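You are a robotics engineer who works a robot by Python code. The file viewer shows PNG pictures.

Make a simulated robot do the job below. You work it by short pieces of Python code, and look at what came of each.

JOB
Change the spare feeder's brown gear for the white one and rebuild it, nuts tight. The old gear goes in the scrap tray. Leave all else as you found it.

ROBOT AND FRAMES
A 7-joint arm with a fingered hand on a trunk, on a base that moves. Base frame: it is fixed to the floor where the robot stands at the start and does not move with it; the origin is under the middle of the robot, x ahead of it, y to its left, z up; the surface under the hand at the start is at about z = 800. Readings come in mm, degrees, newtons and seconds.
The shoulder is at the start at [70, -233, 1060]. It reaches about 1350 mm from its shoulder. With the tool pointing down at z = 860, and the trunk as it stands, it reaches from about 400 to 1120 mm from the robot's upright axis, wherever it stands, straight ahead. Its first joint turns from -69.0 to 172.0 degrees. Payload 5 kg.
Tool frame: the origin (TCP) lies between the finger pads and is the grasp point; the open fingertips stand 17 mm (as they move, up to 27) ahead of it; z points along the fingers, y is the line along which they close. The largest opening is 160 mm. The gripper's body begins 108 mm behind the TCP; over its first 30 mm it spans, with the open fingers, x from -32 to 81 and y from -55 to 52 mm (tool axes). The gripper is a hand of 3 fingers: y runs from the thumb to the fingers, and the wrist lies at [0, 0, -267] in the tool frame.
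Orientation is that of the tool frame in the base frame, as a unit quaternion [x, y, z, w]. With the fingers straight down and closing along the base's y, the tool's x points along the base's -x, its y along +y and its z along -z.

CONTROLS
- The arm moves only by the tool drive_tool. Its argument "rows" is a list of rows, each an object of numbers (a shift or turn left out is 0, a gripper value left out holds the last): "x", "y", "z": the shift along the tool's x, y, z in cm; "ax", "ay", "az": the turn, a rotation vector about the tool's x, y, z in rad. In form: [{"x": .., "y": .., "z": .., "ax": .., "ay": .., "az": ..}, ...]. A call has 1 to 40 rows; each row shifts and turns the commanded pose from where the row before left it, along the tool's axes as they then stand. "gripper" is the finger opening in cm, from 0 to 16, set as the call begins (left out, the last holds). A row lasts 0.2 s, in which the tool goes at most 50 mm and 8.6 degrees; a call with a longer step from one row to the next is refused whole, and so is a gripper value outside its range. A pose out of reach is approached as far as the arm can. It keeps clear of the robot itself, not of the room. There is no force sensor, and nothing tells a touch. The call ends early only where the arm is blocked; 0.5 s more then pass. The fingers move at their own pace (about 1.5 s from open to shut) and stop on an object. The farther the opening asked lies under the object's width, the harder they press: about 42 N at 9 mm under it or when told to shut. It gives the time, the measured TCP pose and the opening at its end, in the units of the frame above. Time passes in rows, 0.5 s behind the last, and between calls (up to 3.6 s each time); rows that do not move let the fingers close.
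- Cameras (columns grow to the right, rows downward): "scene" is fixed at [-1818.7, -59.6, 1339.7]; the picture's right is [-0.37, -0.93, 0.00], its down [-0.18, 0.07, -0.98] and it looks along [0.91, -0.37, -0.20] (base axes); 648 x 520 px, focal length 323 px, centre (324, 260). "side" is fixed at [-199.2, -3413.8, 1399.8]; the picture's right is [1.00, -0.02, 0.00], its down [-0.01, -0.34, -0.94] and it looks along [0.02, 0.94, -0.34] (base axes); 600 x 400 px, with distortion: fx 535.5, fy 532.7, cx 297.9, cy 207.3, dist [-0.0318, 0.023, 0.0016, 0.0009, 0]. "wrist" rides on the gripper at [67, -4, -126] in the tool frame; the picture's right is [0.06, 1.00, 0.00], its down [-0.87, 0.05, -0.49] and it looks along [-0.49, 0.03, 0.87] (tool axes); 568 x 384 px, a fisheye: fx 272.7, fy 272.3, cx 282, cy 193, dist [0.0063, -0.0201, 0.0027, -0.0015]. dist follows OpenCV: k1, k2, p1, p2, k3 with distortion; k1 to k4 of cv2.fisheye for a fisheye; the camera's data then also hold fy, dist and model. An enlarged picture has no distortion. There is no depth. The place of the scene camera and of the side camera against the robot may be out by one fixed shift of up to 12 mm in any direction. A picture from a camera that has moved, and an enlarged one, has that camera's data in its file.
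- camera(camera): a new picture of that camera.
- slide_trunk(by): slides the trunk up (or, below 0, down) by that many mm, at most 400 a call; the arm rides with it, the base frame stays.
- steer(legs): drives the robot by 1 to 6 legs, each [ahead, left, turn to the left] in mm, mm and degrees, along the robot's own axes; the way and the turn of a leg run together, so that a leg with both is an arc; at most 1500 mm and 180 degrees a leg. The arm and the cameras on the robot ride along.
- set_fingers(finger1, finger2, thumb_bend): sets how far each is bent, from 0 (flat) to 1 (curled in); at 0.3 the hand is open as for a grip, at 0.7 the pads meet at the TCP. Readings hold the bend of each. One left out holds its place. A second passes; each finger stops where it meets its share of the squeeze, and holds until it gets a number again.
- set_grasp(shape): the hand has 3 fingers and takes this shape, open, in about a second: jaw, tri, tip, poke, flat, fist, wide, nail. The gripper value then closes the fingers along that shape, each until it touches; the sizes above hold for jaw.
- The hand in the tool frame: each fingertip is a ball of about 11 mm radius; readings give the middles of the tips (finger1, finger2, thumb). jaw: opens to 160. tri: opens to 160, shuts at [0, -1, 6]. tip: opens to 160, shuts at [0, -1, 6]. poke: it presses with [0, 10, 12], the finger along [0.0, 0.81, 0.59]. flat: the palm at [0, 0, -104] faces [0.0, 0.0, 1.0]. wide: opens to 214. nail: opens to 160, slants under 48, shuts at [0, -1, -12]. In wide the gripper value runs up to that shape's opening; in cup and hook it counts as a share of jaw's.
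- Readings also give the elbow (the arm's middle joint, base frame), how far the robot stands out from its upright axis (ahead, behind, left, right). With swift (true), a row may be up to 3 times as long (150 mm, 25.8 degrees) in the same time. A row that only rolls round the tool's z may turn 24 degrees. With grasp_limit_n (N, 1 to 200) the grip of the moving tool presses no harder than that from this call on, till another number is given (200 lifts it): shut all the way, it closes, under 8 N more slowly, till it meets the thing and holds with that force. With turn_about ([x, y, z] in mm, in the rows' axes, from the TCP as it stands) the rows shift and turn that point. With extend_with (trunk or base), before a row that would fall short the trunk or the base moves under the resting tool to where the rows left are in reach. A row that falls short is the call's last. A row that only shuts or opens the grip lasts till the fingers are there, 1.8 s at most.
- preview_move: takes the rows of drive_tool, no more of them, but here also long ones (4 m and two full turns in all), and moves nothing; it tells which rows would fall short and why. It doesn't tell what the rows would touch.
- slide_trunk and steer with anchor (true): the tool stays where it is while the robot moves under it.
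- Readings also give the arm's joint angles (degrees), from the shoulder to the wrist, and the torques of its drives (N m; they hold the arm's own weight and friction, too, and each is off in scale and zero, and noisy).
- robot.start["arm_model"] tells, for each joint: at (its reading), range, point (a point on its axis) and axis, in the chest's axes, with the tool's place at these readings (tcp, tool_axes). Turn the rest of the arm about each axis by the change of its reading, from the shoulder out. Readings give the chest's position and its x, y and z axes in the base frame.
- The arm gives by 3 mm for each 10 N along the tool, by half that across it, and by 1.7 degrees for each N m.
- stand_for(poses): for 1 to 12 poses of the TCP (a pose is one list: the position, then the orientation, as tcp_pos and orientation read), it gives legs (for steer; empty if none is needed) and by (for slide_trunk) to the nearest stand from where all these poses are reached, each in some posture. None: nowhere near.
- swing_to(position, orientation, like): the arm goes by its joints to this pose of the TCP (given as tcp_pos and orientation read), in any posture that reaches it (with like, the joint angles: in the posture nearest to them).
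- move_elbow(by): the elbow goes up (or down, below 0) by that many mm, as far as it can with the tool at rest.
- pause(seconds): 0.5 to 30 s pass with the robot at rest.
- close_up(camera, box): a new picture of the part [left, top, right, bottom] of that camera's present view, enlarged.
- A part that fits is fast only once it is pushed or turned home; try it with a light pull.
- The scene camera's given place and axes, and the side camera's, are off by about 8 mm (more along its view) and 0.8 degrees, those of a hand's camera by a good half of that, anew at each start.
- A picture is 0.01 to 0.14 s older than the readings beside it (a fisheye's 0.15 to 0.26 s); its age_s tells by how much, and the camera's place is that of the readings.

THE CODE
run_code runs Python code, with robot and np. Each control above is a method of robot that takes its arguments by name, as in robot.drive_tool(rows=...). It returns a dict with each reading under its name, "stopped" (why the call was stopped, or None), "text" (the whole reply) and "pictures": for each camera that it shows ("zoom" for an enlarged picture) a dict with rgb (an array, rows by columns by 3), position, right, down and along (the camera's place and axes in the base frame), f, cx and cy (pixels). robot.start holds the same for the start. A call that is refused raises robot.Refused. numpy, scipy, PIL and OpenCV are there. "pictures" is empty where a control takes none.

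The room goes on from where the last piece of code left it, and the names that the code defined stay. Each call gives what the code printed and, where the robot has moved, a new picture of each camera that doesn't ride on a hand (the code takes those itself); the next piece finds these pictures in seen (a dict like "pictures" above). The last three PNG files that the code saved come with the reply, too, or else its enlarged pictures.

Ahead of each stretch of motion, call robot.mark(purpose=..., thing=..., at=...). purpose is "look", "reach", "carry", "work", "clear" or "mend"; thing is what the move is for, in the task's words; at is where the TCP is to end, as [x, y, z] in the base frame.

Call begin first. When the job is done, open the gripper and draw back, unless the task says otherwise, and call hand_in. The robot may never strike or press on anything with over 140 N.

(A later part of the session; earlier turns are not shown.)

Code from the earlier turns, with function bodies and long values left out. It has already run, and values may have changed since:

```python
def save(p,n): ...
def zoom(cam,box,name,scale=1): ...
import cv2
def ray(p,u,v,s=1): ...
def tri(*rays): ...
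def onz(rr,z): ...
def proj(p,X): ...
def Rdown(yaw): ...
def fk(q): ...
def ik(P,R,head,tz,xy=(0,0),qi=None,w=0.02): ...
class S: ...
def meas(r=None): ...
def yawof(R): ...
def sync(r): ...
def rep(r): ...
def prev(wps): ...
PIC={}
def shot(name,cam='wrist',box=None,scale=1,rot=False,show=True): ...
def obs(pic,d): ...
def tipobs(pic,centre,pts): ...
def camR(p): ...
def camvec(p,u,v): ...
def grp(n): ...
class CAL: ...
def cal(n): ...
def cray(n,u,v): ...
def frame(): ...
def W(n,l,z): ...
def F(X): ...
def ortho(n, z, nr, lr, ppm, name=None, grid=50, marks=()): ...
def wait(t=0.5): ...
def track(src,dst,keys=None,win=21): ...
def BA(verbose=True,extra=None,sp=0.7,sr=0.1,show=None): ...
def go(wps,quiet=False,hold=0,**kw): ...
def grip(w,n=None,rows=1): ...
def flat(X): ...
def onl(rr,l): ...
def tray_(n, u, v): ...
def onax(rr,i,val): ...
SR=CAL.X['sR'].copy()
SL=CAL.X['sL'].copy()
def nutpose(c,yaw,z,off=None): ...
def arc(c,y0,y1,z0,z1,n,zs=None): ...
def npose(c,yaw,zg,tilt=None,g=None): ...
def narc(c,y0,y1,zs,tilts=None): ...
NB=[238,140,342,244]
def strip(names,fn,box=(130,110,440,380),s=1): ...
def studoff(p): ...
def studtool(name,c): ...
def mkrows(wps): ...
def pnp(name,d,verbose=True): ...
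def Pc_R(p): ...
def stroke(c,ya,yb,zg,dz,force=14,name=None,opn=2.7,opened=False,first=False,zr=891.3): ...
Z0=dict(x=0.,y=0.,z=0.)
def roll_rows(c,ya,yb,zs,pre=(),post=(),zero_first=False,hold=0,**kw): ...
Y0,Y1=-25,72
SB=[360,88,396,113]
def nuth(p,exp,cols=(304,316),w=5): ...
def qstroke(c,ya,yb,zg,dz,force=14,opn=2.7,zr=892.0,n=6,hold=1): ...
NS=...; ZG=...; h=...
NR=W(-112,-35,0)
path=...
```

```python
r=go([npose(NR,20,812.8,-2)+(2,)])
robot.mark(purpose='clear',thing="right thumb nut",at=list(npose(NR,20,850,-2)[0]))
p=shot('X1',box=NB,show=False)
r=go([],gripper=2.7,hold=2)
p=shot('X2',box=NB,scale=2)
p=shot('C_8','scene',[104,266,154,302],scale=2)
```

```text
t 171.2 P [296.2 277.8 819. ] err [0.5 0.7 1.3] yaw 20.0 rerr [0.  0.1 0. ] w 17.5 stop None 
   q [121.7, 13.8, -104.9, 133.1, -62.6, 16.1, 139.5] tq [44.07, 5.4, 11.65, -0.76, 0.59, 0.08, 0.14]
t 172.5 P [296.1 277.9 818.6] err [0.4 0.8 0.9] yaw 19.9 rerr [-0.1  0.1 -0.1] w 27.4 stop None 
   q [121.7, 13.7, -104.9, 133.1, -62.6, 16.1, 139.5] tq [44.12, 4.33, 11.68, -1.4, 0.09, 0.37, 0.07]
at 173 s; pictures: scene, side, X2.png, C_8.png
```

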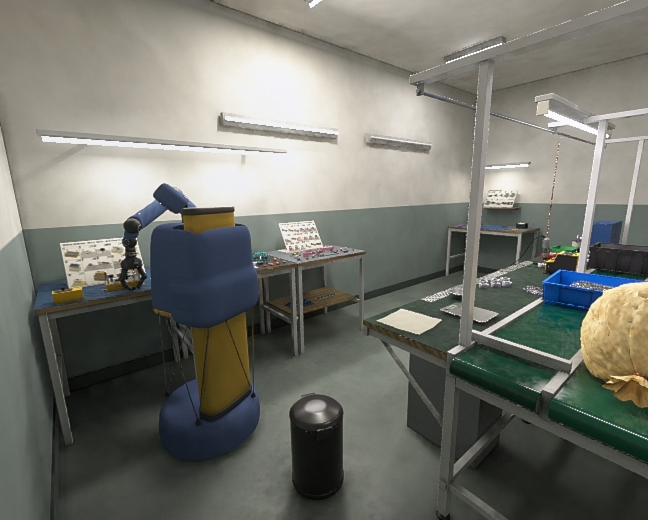

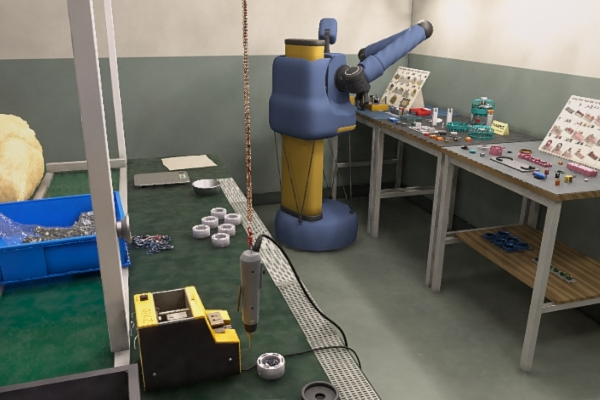

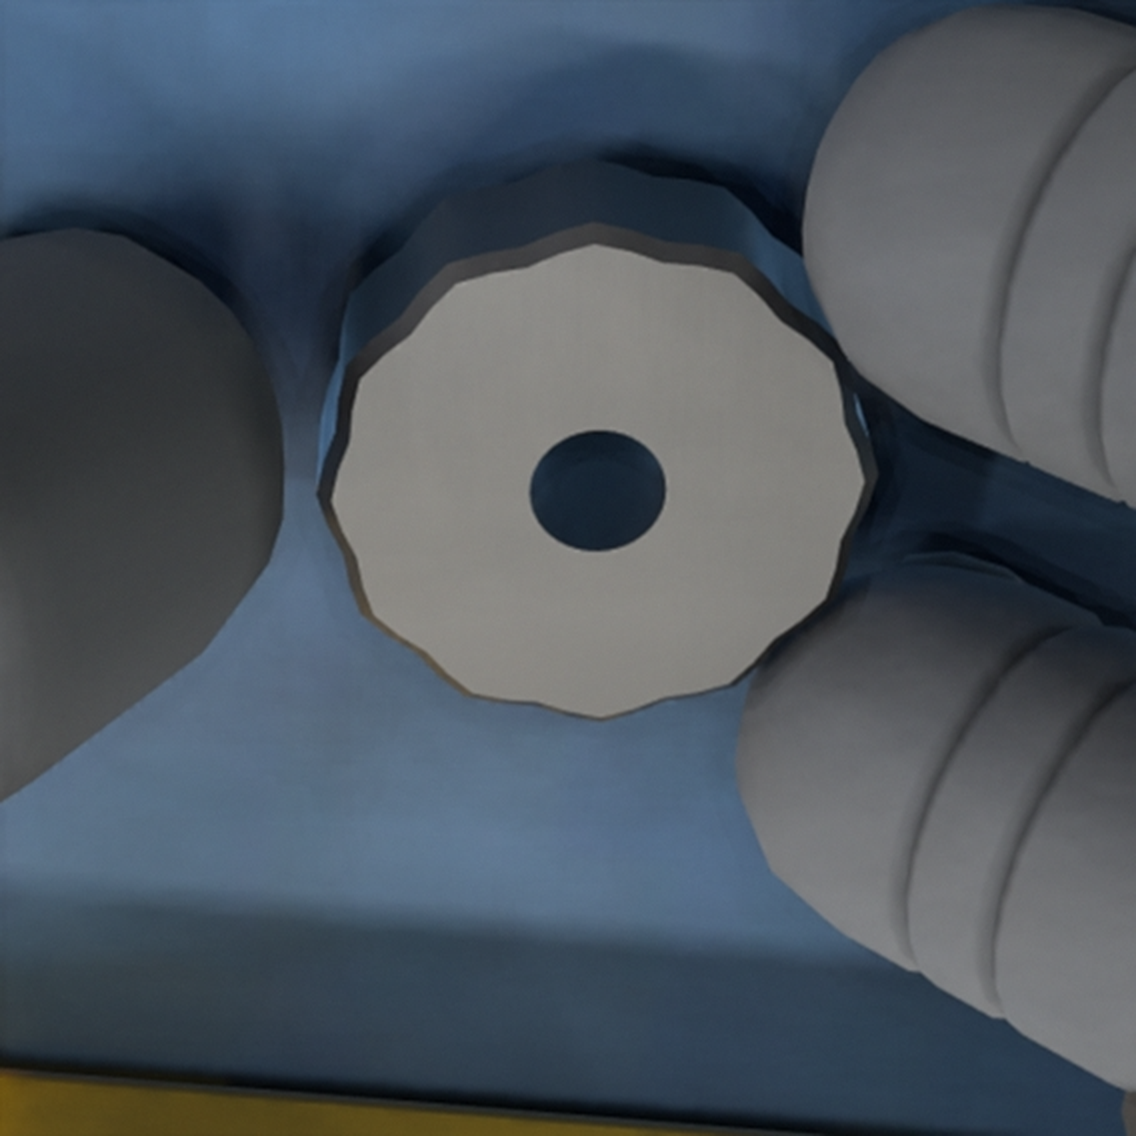

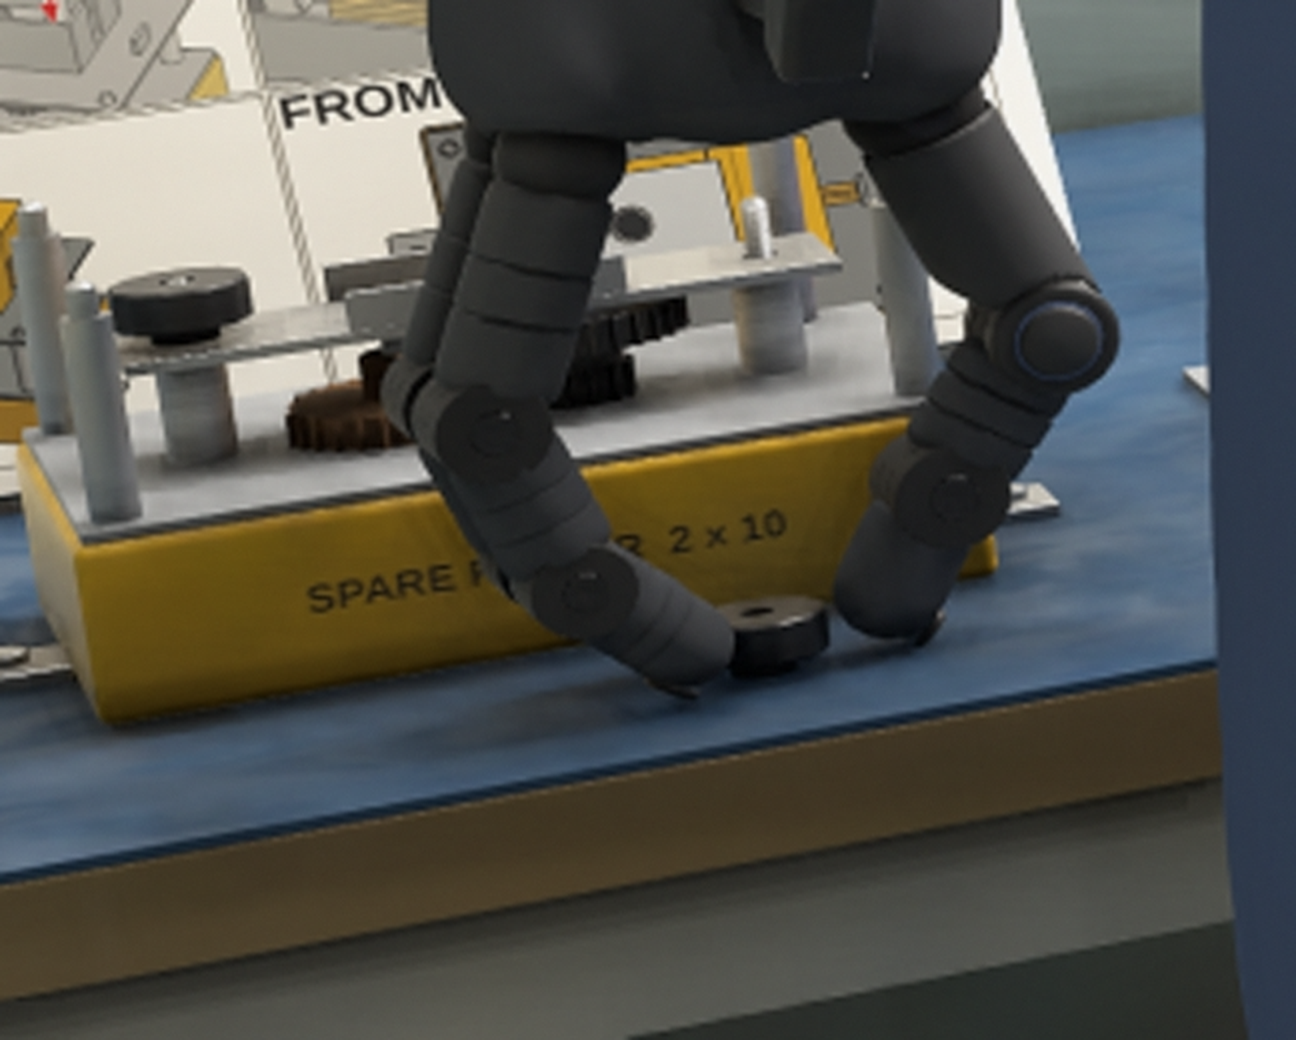

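```python
o,d=tray_('X2',597,491);X=onax((o,d),2,2.3);print('nut in tool',X)
NRt=S.P+S.R.apply(X);print(NRt,F(NRt))
YL0,YL1=S.th+180-45.5,S.th+180+45.5
path=[npose(NR,20,825,-2)+(6,),npose(NR,20,905,0)+(27,)]
robot.mark(purpose='reach',thing="left thumb nut",at=list(npose(SL,YL0,887.2)[0]))
path+=[npose(W(-95,-22,0),40,928,0)+(35,21),npose(W(-10,50,0),YL0-8,930,0)+(30,21),npose(SL,YL0,916,-5)+(8,)]
prev(path)
r=go(path,hold=2,gripper=2.9)
p=shot('Y_f',box=[150,40,420,300],scale=2.2)
```

```text
nut in tool [0.98 4.33 2.3 ]
[293.28 280.87 815.59] [-112.88  -33.44  815.59]
15 every row is in reach
fingertips at the last pose, as now bent (base frame): [[379.0, 374.0, 917.0], [352.0, 388.0, 917.0], [388.0, 422.0, 915.0]]
Traceback (most recent call last):
  File "code51", line 9, in <module>
    r=go(path,hold=2,gripper=2.9)
  File "code19", line 55, in go
    r=robot.drive_tool(rows=rows,**kw);S.P,S.R=P,R;S.last=r
Refused: row 7 steps farther than a row can; nothing moved
at 173 s; pictures: scene, side
```

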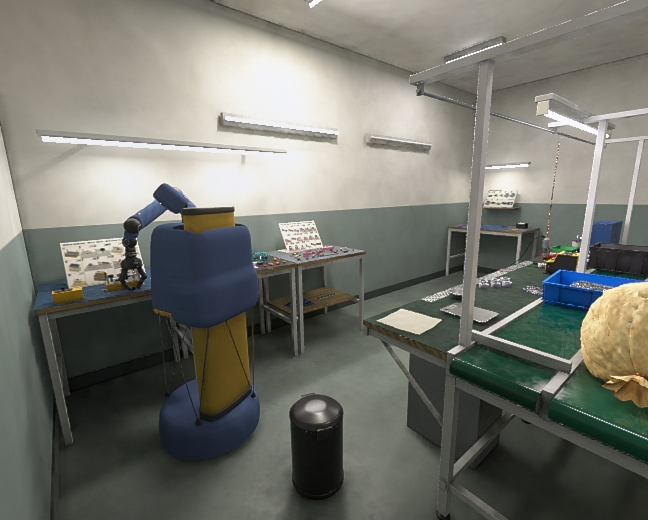

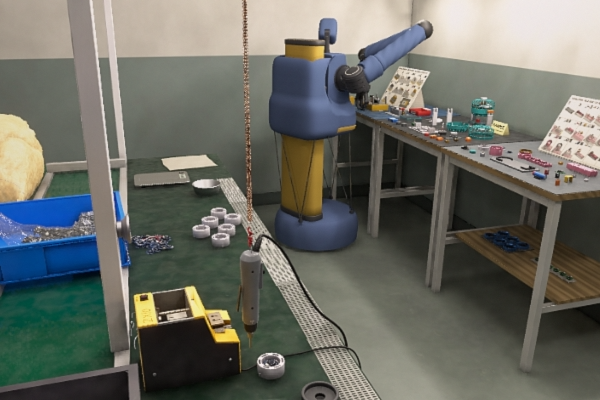

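```python
path=[npose(NR,20,825,-2)+(6,),npose(NR,20,860,-2)+(20,),npose(NR,30,915,-2)+(28,),npose(W(-92,-20,0),47,930,-2)+(20,8.5),npose(W(-8,52,0),YL0-8,928,-4)+(30,8.5),npose(SL,YL0,916,-5)+(8,)]
r=go(path,hold=2,gripper=2.9)
p=shot('Y_f',box=[150,40,420,300],scale=2.2)
```

```text
t 177.6 P [378.  401.4 920.7] err [ 0.9 -0.6 -0. ] yaw 150.7 rerr [ 0.1 -0.  -0.3] w 29.4 stop None 
   q [134.4, 6.4, -117.4, 108.2, -56.6, 40.1, -9.9] tq [47.6, 9.02, 12.39, -4.54, 0.4, 0.13, -0.08]
at 178 s; pictures: scene, side, Y_f.png
```

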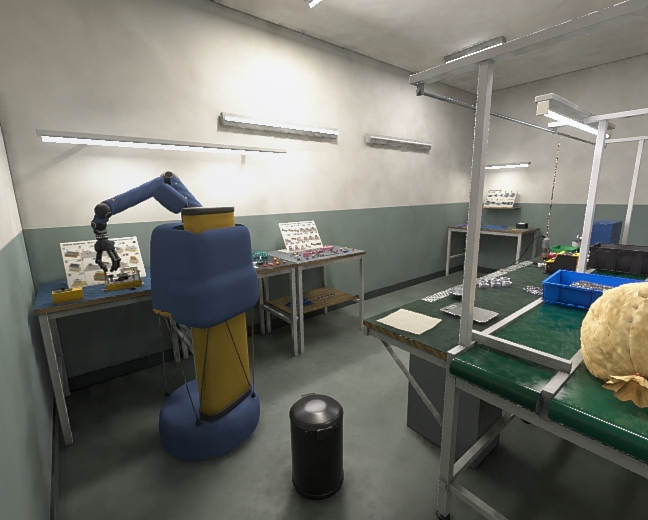

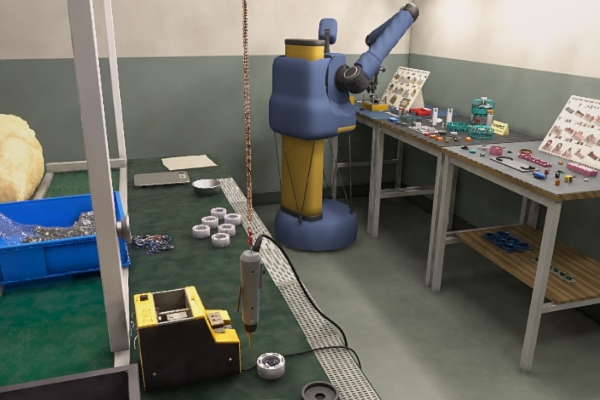

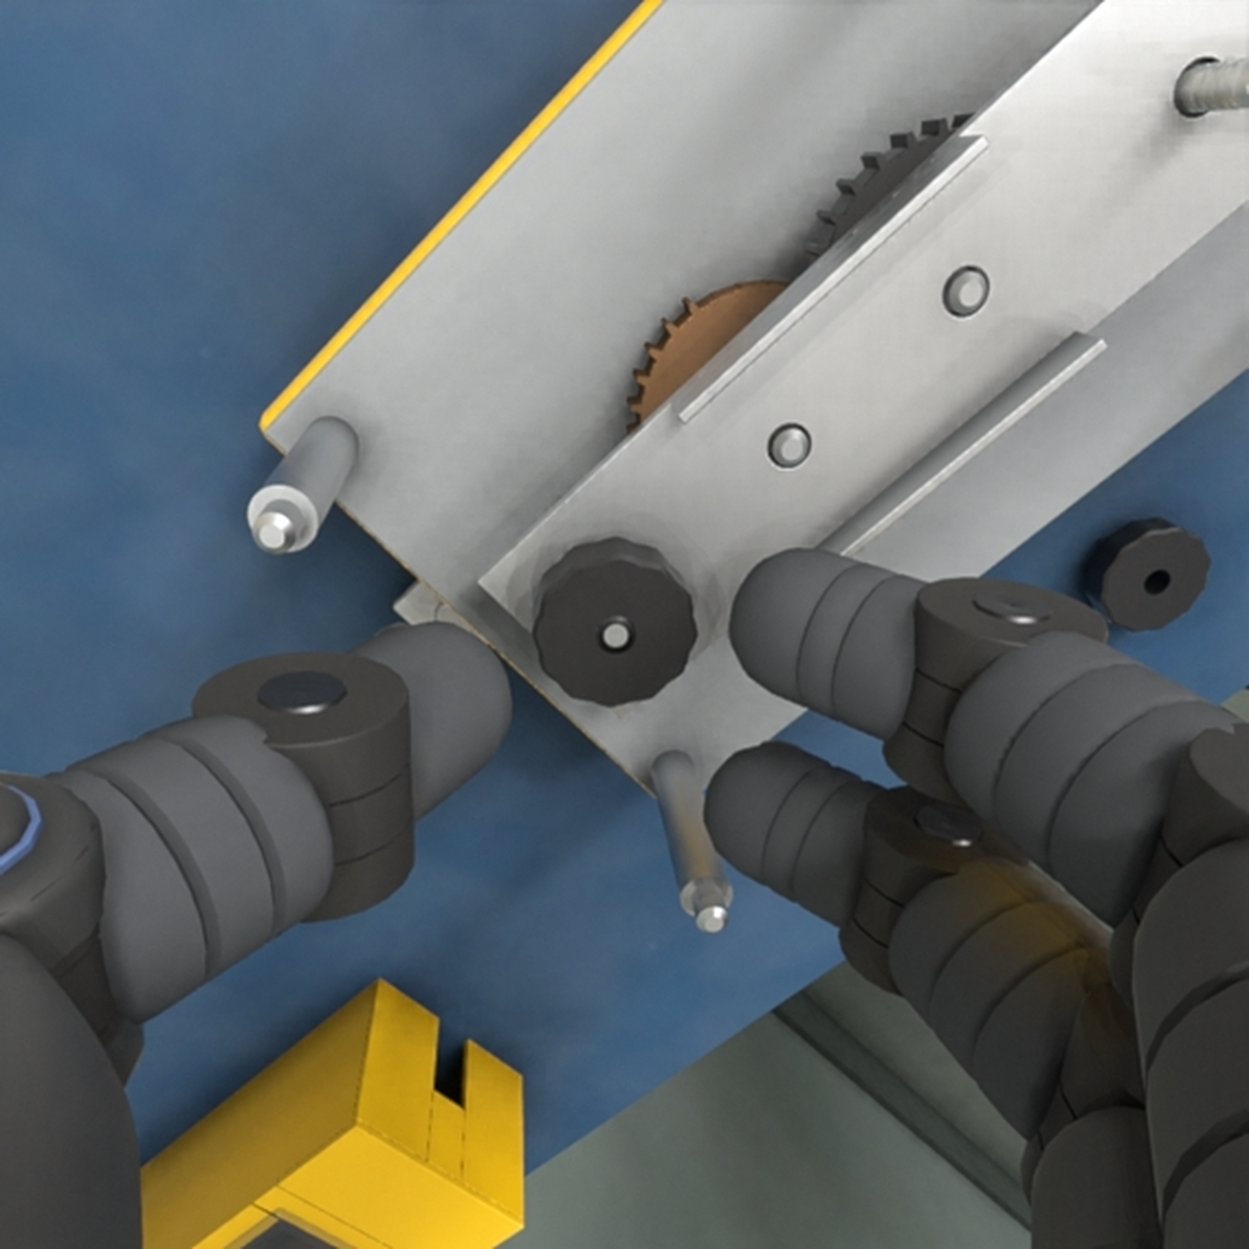

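```python
obs('Y_f',dict(pBL=(272,534),pFL=(712,921),sL=(616,636),aL=(791,447),aR=(970,293),brBL=(479,581),flBL=(682,417),flBR=(987,143),flFR=(1104,345),nutR=(1157,581)))
p=shot('Y_g',box=[370,0,520,130],scale=2)
BA(extra=flat,show=['sR','sL','aR','aL','pFL','pFR','pBL','pBR','brBL','brFR','brBR','brFL'])
Pt,Rt=CAL.T['Y'];print('nut in tool',Rt.inv().apply(CAL.X['sL']-Pt),'books',S.R.inv().apply(CAL.X['sL']-S.P))
```

```text
hand-eye [-0.25 -0.93  4.53 -0.35 -0.23 -0.42 -0.04] sd [0.32 0.31 0.67 0.07 0.1  0.11 0.2 ] tipres 1.5
A [ 1.08 -1.51 -0.08  0.08 -0.07 -0.18] rms 1.03 -cmd [ 0.89 -0.25  0.53] -read [ 0.89 -0.25  0.53]
B [-0.52 -1.09  0.17  0.12  0.05 -0.11] rms 0.84 -cmd [-0.02  0.11  0.08] -read [0.28 0.01 0.08]
C [-8.12 -2.43 -4.6   0.96 -0.23 -0.58] rms 0.99
D [ 1.2   0.3   1.82 -0.03 -0.1  -1.16] rms 0.74 -cmd [0.54 1.03 1.81] -read [0.63 1.18 1.11]
E [ 0.83 -0.1   0.8  -0.06 -0.08 -0.09] rms 0.66 -cmd [0.1  0.75 1.05] -read [0.3  0.8  0.15]
G [-1.04 -0.69 -0.29  0.    0.1   0.03] rms 0.69 -cmd [ 0.13  0.76 -0.54] -read [-0.62 -0.86 -0.14]
K [ 0.62 -0.5   0.58 -0.04 -0.02 -0.08] rms 0.65 -cmd [ 0.73 -0.29  0.5 ] -read [-0.9  -0.49 -0.  ]
P [ 0.2  -0.48 -0.21  0.03 -0.04 -0.09] rms 1.19 -cmd [ 0.99  0.49 -0.8 ] -read [-0.39  0.37 -0.9 ]
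Q [ 1.43  0.3  -0.58  0.03  0.    0.11] rms 0.77 -cmd [1.97 1.04 0.54] -read [ 0.84  1.23 -0.06]
S [ 0.8   3.42  1.71  0.05 -0.4   0.3 ] rms 0.64
Y [-0.13 -0.82 -0.14  0.05  0.05  0.11] rms 0.76 -cmd [-0.19 -0.    0.16] -read [-1.06  0.62  0.19]
aL [387.36 361.09 875.92] F [  0.08  16.84 875.92] sd [0.32 0.36 0.88] 1.8
aR [397.09 327.65 875.95] F [ -0.07 -17.99 875.95] sd [0.32 0.34 0.85] 0.3
brBL [389.9  417.88 875.01] F [ 18.6   70.58 875.01] sd [0.42 0.5  1.01] 1.2
brBR [430.19 281.23 874.39] F [ 18.52 -71.88 874.39] sd [0.37 0.36 0.92] 0.8
brFL [354.38 407.47 874.35] F [-18.41  70.66 874.35] sd [0.47 0.76 1.19] 0.5
brFR [394.4  270.67 874.74] F [-18.79 -71.87 874.74] sd [0.36 0.35 0.87] 1.3
pBL [417.41 434.58 900.9 ] F [ 49.72  78.8  900.9 ] sd [0.37 0.46 0.79] 1.4
pBR [459.54 291.95 901.1 ] F [ 49.71 -69.92 901.1 ] sd [0.35 0.35 0.79] 1.5
pFL [322.29 406.54 900.99] F [-49.46  78.86 900.99] sd [0.39 0.43 0.79] 2.1
pFR [367.06 254.19 901.04] F [-49.68 -79.93 901.04] sd [0.34 0.34 0.79] 1.6
sL [376.08 399.5  889.16] F [  0.13  56.87 889.16] sd [0.36 0.41 0.83] 0.7
sR [408.33 289.03 889.  ] F [ -0.23 -58.21 889.  ] sd [0.34 0.34 0.85] 0.8
nut in tool [ 0.45 -0.22 31.85] books [ 0.3  -0.06 31.7 ]
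at 178 s; pictures: Y_g.png
```

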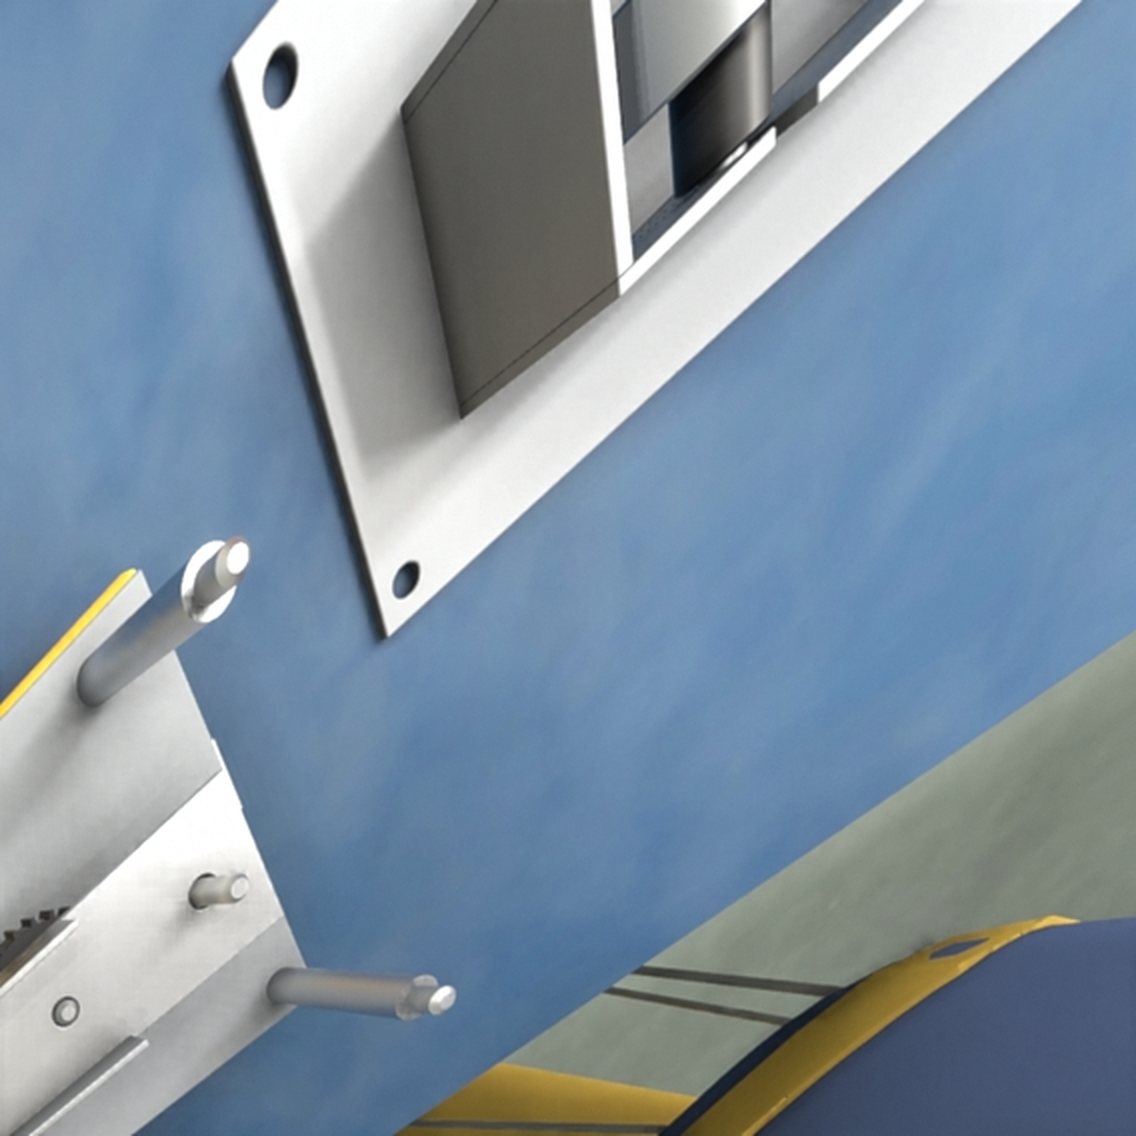

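```python
obs('Y_g',dict(pBR=(238,555),pFR=(445,996),sR=(239,887),aR=(68,1013),plBR=(138,570),brBR=(220,769),brFR=(281,917)))
BA(extra=flat,verbose=False);SR=CAL.X['sR'].copy();SL=CAL.X['sL'].copy();print(SR,SL)
ZG=886.8
r=go([npose(SL,YL0,895)+(11,),npose(SL,YL0,ZG)+(4,)])
robot.mark(purpose='work',thing="left thumb nut",at=list(npose(SL,YL1,ZG)[0]))
r=grip(0,26)
p=shot('Z0',box=NB,scale=2);print(studoff(p))
r=go(narc(SL,YL0,YL1,list(np.linspace(ZG,ZG+0.2,12)[1:])),hold=1);print(r['fingertips'])
p=shot('Z1',box=NB,scale=2);print(studoff(p))
p=shot('C_9','scene',[98,260,148,298],scale=2)
```

```text
[408.37 289.1  888.82] [376.01 399.46 889.24]
t 179.0 P [376.2 401.2 891.3] err [-1.1 -1.  -0.3] yaw 150.7 rerr [-0.1 -0.1 -0.3] w 29.4 stop None 
   q [132.6, 6.0, -118.4, 109.2, -55.2, 37.5, -8.6] tq [49.93, 8.36, 12.39, -5.19, 0.48, 0.18, -0.05]
t 180.1 P [376.6 401.6 890.5] err [-0.7 -0.6 -1.1] yaw 150.5 rerr [-0.1 -0.1 -0.4] w 18.1 stop None 
   q [132.6, 6.0, -118.4, 109.1, -55.2, 37.5, -8.6] tq [51.54, 10.23, 11.91, -4.24, 0.04, 0.42, 0.09]
   tips [[14.5, 17.9, 6.4], [-14.7, 17.8, 5.9], [1.2, -20.5, 4.2]] [0.67, 0.66, 0.65]
None
t 182.9 P [373.7 402.7 891.9] err [0.4 2.  0.1] yaw -118.1 rerr [-0.1  0.2 -0.1] w 17.6 stop None 
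   q [143.1, -1.1, -128.0, 112.8, -41.1, 35.9, -92.4] tq [44.32, 11.95, 7.5, -3.34, -0.85, 0.73, 0.12]
[[14.5, 17.9, 6.4], [-14.7, 17.8, 5.9], [1.2, -20.5, 4.2]]
[276.6, 242.9, 1036.0, 272.9, 12.9, 30.1]
at 183 s; pictures: scene, side, Z0.png, Z1.png, C_9.png
```

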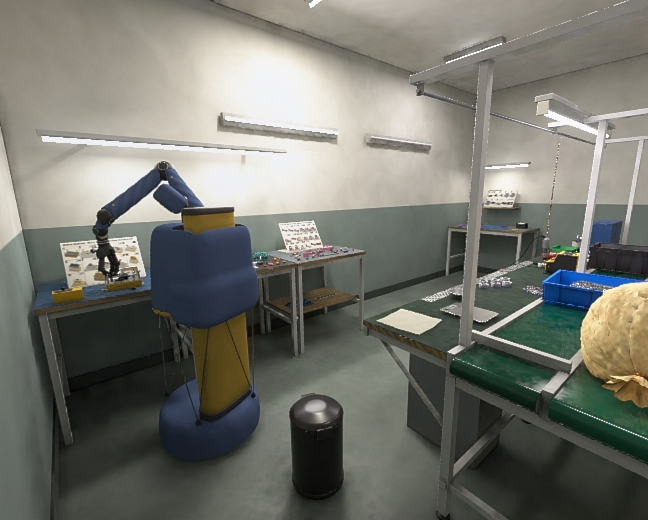

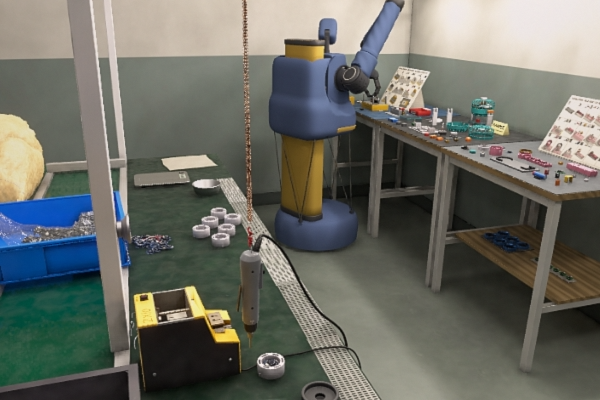

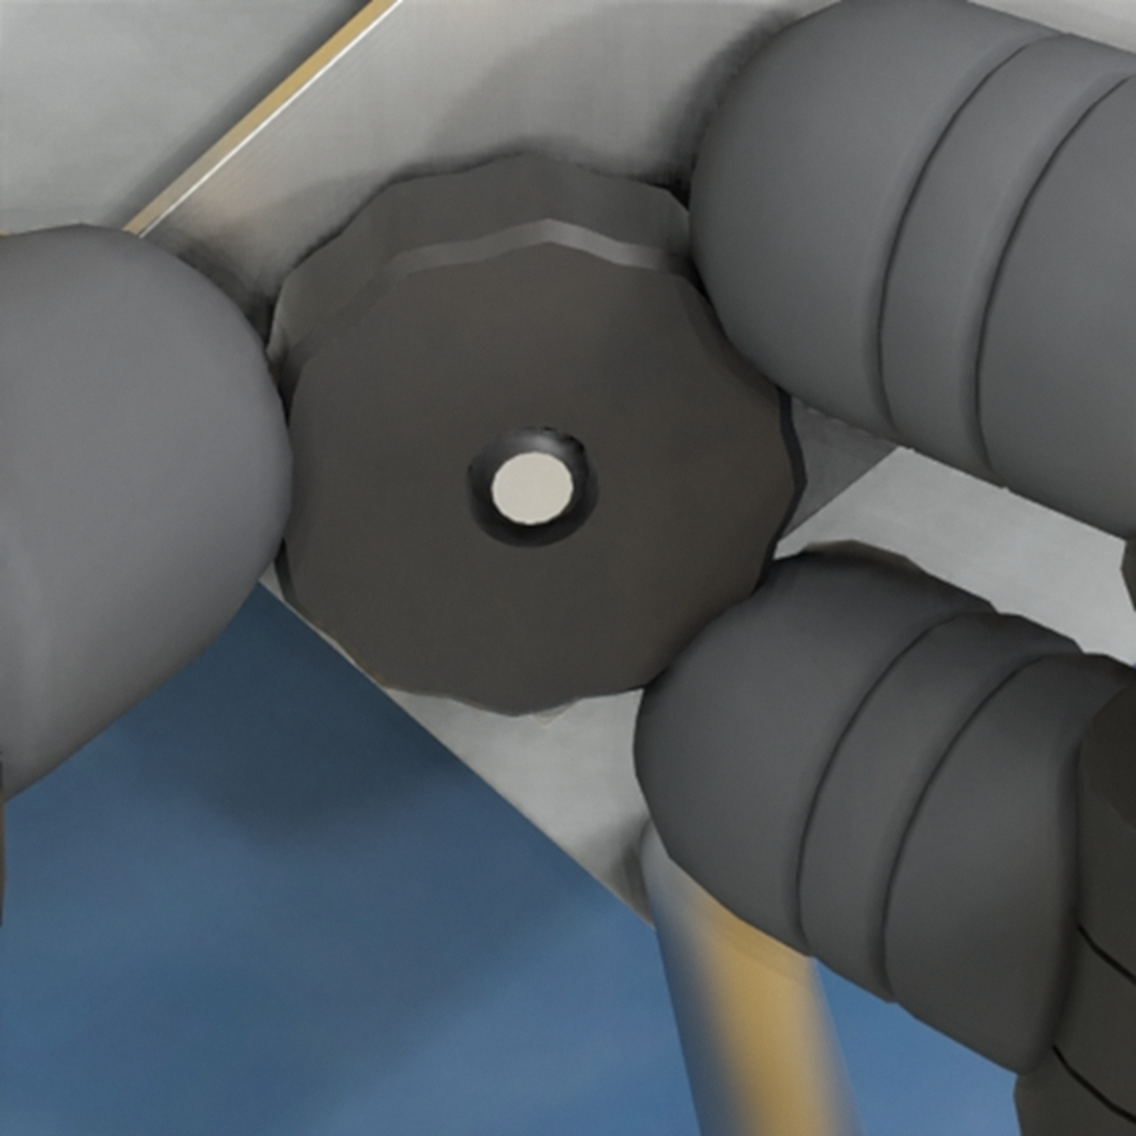

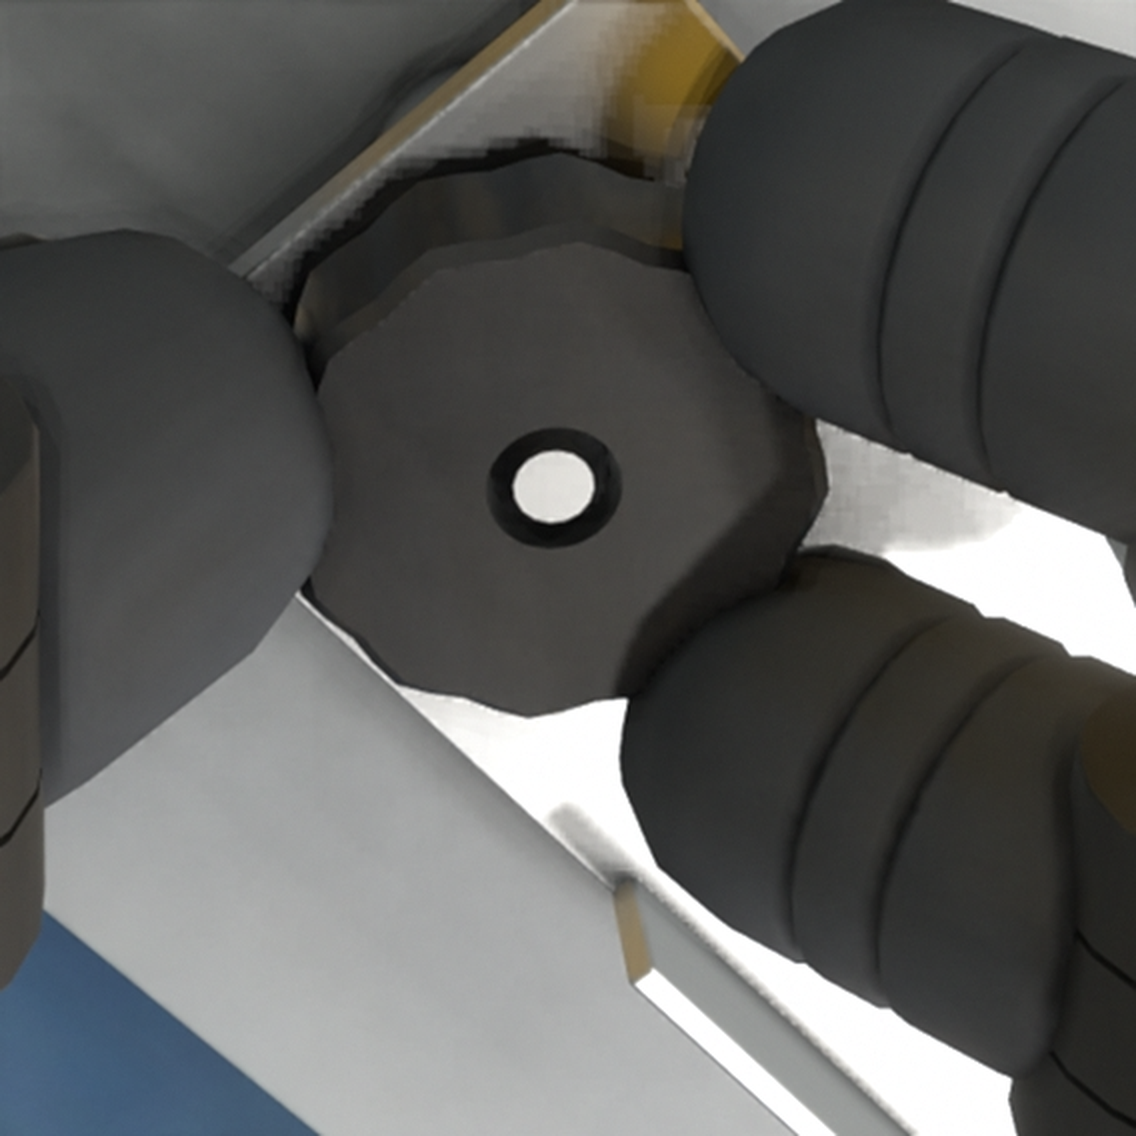

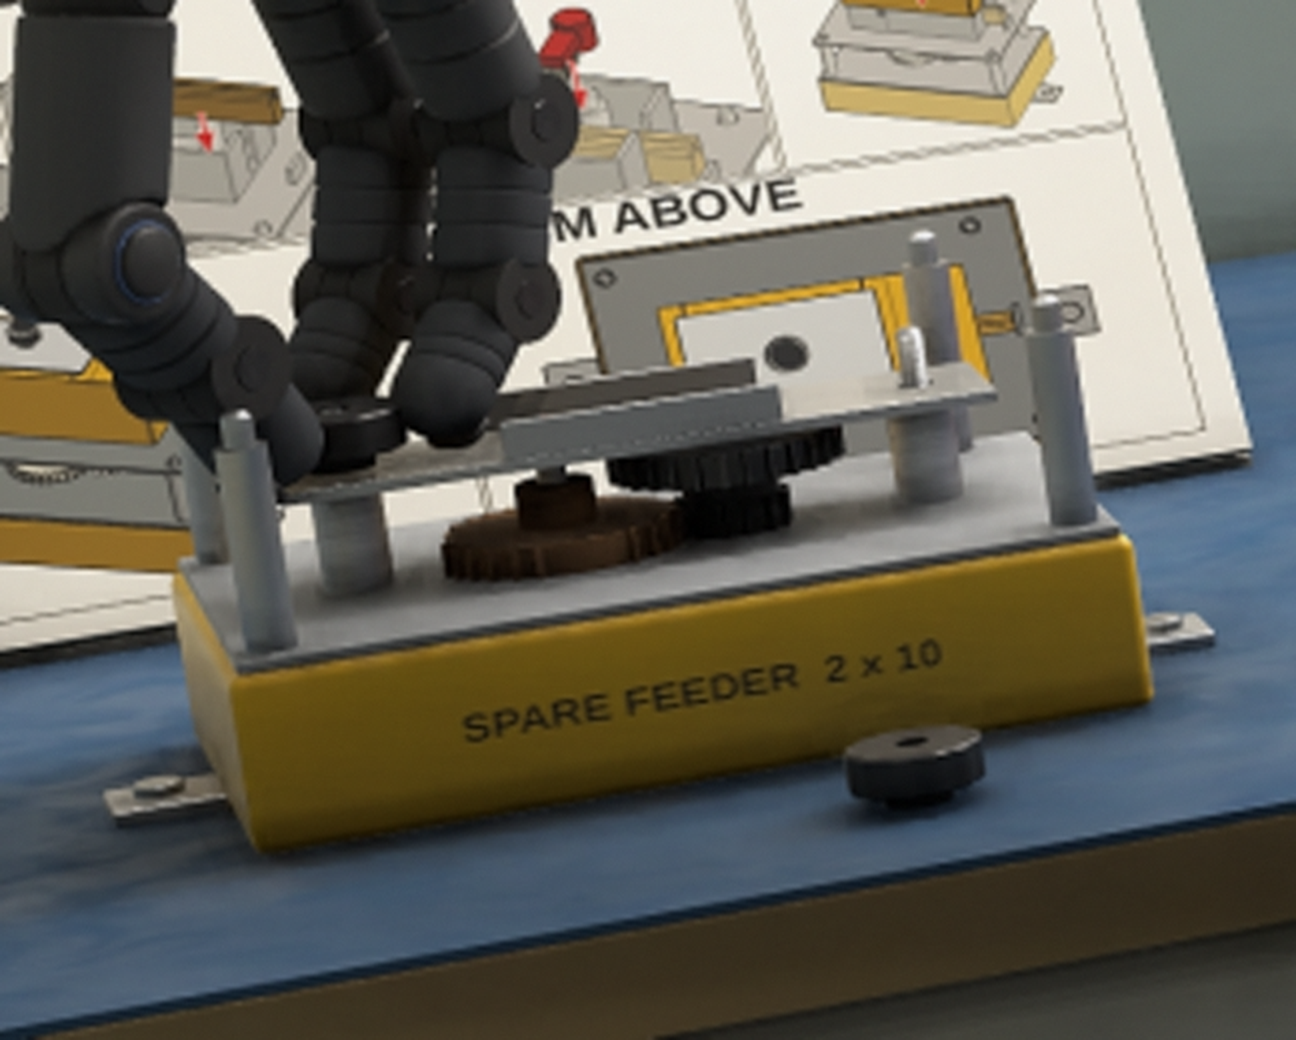

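```python
def studoff(p):
    g=cv2.cvtColor(np.asarray(p['rgb']).astype('uint8'),cv2.COLOR_RGB2GRAY).astype(float)
    sub=g[185:300,225:340];th=max(130,0.5*(np.percentile(sub,99)+np.median(sub)));m=sub>th
    if m.sum()<20: return None
    yy,xx=np.nonzero(m);cy,cx=yy.mean()+185,xx.mean()+225
    col=g[:,int(cx)-4:int(cx)+5].mean(1);yb=yy.max()+185
    d=np.diff(col[yb+4:yb+50]);k=np.argmax(d);w=d[max(k-2,0):k+3];lo=yb+4+(np.arange(max(k-2,0),max(k-2,0)+len(w))*w).sum()/w.sum()
    return [float(round(v,1)) for v in (cx,cy,m.sum(),lo,lo-yb,lo-cy)]
FAST={'tilt':True}
def turn(c,ya,yb,zs_fn,tilt,post=(),zero_first=False,hold=0,nfast=6,**kw):
    for fast in ([True,False] if (tilt==0 or FAST['tilt']) else [False]):
        n=nfast if fast else int(np.ceil(abs(yb-ya)/8.45))
        wps=[npose(c,ya+(yb-ya)*(i+1)/n,zs_fn((i+1)/n),tilt)+(50,23.5) for i in range(n)]+list(post)
        rows,P,R=mkrows(wps);rows=[Z0]*zero_first+rows+[Z0]*hold
        try:
            r=robot.drive_tool(rows=rows,**kw);S.P,S.R,S.last=P,R,r;return r
        except robot.Refused as e:
            if not fast: raise
            if tilt!=0: FAST['tilt']=False
            print('fast refused')
def cyc(c,ya,yb,zg,dz,tilt,force=14,opn=2.7,zr=891.2,name='Ux',nturn=6):
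    zr=max(zr,zg)
    r=turn(c,yb,ya,lambda t:zr if t<0.85 else zg+(zr-zg)*(0.6 if t<0.95 else 0.35),tilt,post=[npose(c,ya,zg,tilt)+(5,)],zero_first=True,nfast=5,gripper=opn)
    e0=meas()[0]-S.P
    if r['stopped']: print('STOP',r['stopped']);return r,None
    s0=studoff(shot(name+'a',box=NB,show=False))
    r=turn(c,ya,yb,lambda t:zg+dz*t,tilt,zero_first=True,hold=1,nfast=nturn,gripper=0,grasp_limit_n=force)
    s1=studoff(shot(name,box=NB,show=False))
    print(r['clock'],'w',r['width'],e0.round(1),(meas()[0]-S.P).round(1),'yaw %.1f'%(yawof(meas()[1])%360),r['joint torques'][4:],s0 and s0[:2],s1,r['stopped'])
    return r,s1
S.P=S.P+[-0.4,-0.5,0]
names=[];NS=1
for i in range(4):
    ZG+=0.2
    r,s=cyc(SL,YL0,YL1,ZG,0.3,-5,name='L%d'%NS);names.append('L%d'%NS);NS+=1
    if r['stopped'] or r['width']<15 or s is None: break
strip(names,'strip.png')
```

```text
fast refused
189.7 w 18.4 [0.2 0.5 0.5] [-0.3  1.1 -1.5] yaw 242.2 [-1.73, 0.37, 0.12] [275.2, 243.2] [274.5, 243.3, 1109.0, 274.6, 13.6, 31.3] None
196.5 w 18.2 [0.5 1.4 0.5] [ 0.6  1.1 -0.8] yaw 242.1 [-1.26, 0.6, -0.14] [280.2, 245.2] [275.9, 246.0, 1098.0, 278.5, 15.5, 32.5] None
203.3 w 18.1 [1.  0.7 0.2] [ 0.5  1.6 -0.4] yaw 241.8 [-0.78, 0.55, 0.0] [283.0, 249.9] [277.6, 242.3, 1086.0, 275.7, 15.7, 33.4] None
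210.2 w 16.1 [ 0.5  0.9 -0.2] [1.  1.7 0.2] yaw 241.7 [-0.74, 0.59, 0.13] [277.0, 243.1] [273.9, 243.2, 1090.0, 277.7, 17.7, 34.5] None
at 210 s; pictures: scene, side, strip.png
```

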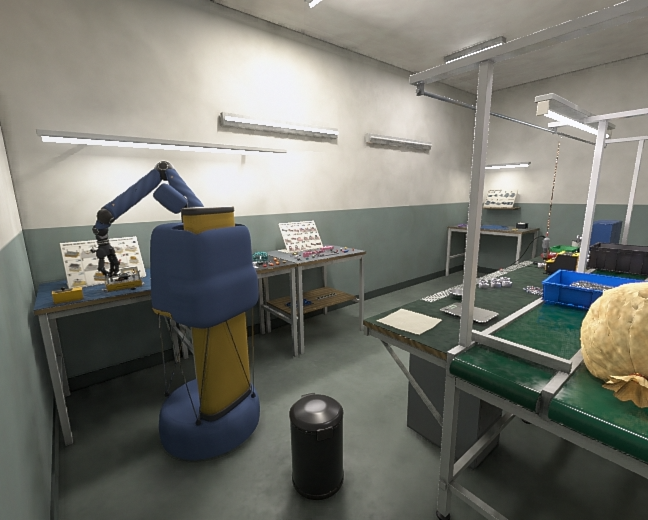

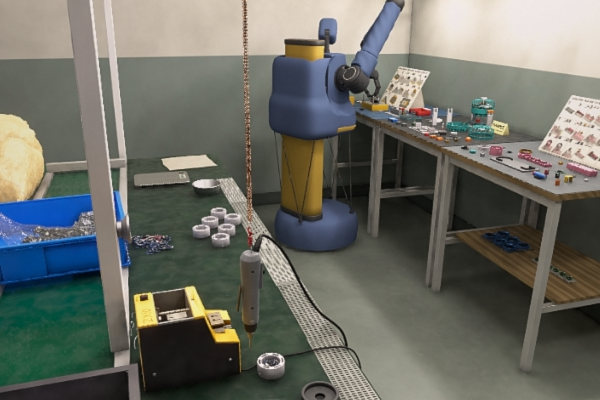

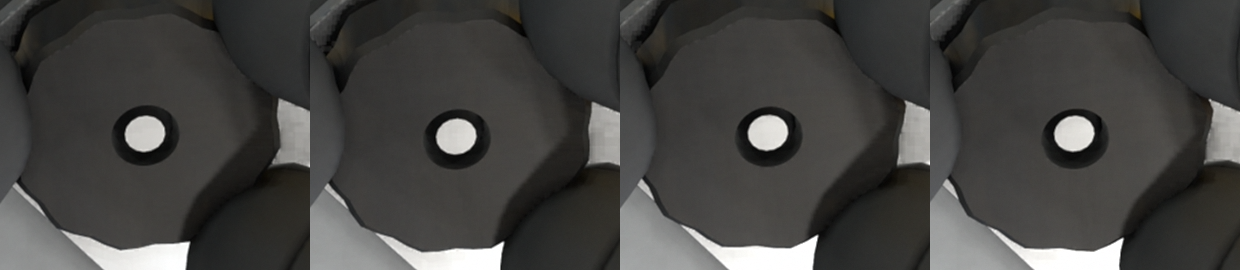

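```python
names=[];ok=True
for i in range(5):
    ZG+=0.2
    r,s=cyc(SL,YL0,YL1,ZG,0.3,-5,name='L%d'%NS);names.append('L%d'%NS);NS+=1
    if r['stopped'] or r['width']<15 or s is None: ok=False;break
if ok:
    ZG=888.5
    r=go([],gripper=2.7,hold=1,quiet=True)
    r=go(narc(SL,YL1,YL0,[891.8]*9+[891,889.8],tilts=list(np.linspace(-4.6,0,11)))+[npose(SL,YL0,ZG,0)+(5,)],quiet=True)
    r=turn(SL,YL0,YL1,lambda t:ZG+0.3*t,0,zero_first=True,hold=1,gripper=0,grasp_limit_n=14);rep(r)
    s=studoff(shot('L%d'%NS,box=NB,show=False));print(s);names.append('L%d'%NS);NS+=1
    for i in range(7):
        if r['stopped'] or r['width']<15 or s is None: break
        ZG+=0.25;last=s
        r,s=cyc(SL,YL0,YL1,ZG,0.3 if NS<15 else 1.4,0,name='L%d'%NS,zr=892);names.append('L%d'%NS);NS+=1
        if s is None or s[4]-last[4]>3.5: break
print(NS);strip(names,'strip.png')
p=shot('C_10','scene',[98,260,148,298],scale=2)
```

```text
216.8 w 17.0 [0.3 0.9 1. ] [-0.   1.4 -0.1] yaw 241.7 [-1.8, 0.48, 0.0] [278.3, 247.2] [274.3, 241.7, 1080.0, 277.4, 18.4, 35.7] None
223.9 w 18.3 [-0.1  0.   0.5] [ 1.2  3.2 -0.4] yaw 242.1 [-0.75, 0.44, 0.03] [279.8, 245.1] [273.6, 239.0, 1084.0, 276.2, 20.2, 37.1] None
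231.1 w 17.5 [ 0.6  0.2 -0.2] [-0.8  1.3 -0.6] yaw 241.9 [-1.02, 0.56, 0.12] [275.8, 242.0] [273.2, 238.7, 1080.0, 277.1, 21.1, 38.4] None
237.9 w 15.8 [ 0.5  0.3 -0.2] [ 0.7  3.  -1.4] yaw 242.3 [-1.68, 0.22, 0.07] [273.0, 235.4] [278.6, 238.6, 1071.0, 278.0, 22.0, 39.4] None
244.7 w 18.6 [1.2 0.8 1.3] [ 0.1  1.7 -1. ] yaw 241.9 [-1.26, 0.34, 0.27] [273.7, 242.4] [268.8, 235.5, 1051.0, 276.6, 23.6, 41.0] None
t 250.8 P [374.4 402.  893.6] err [ 0.8  1.5 -0.2] yaw -117.9 rerr [ 0.1 -0.1  0.1] w 18.1 stop None 
   q [141.2, 2.7, -127.0, 113.3, -40.1, 35.2, -93.2] tq [45.08, 11.02, 7.76, -3.69, -0.4, 0.33, 0.08]
[283.7, 238.9, 57.0, 279.9, 35.9, 41.0]
fast refused
256.4 w 18.1 [1.  0.6 0.8] [0.3 2.3 0.6] yaw 242.0 [-0.35, 0.73, 0.05] [279.4, 237.3] [276.6, 243.0, 394.0, 282.0, 30.0, 39.0] None
fast refused
262.3 w 19.2 [ 1.8  0.3 -1.4] [-0.   1.4 -0.8] yaw 242.1 [-0.96, 0.47, 0.02] [282.6, 242.6] [273.2, 244.6, 424.0, 285.7, 30.7, 41.1] None
fast refused
268.1 w 18.0 [ 0.6  0.4 -0.2] [ 0.   2.5 -0.8] yaw 242.0 [-1.08, 0.93, 0.09] [281.2, 242.8] [273.9, 243.7, 162.0, 283.8, 34.8, 40.0] None
14
at 268 s; pictures: scene, side, strip.png, C_10.png
```

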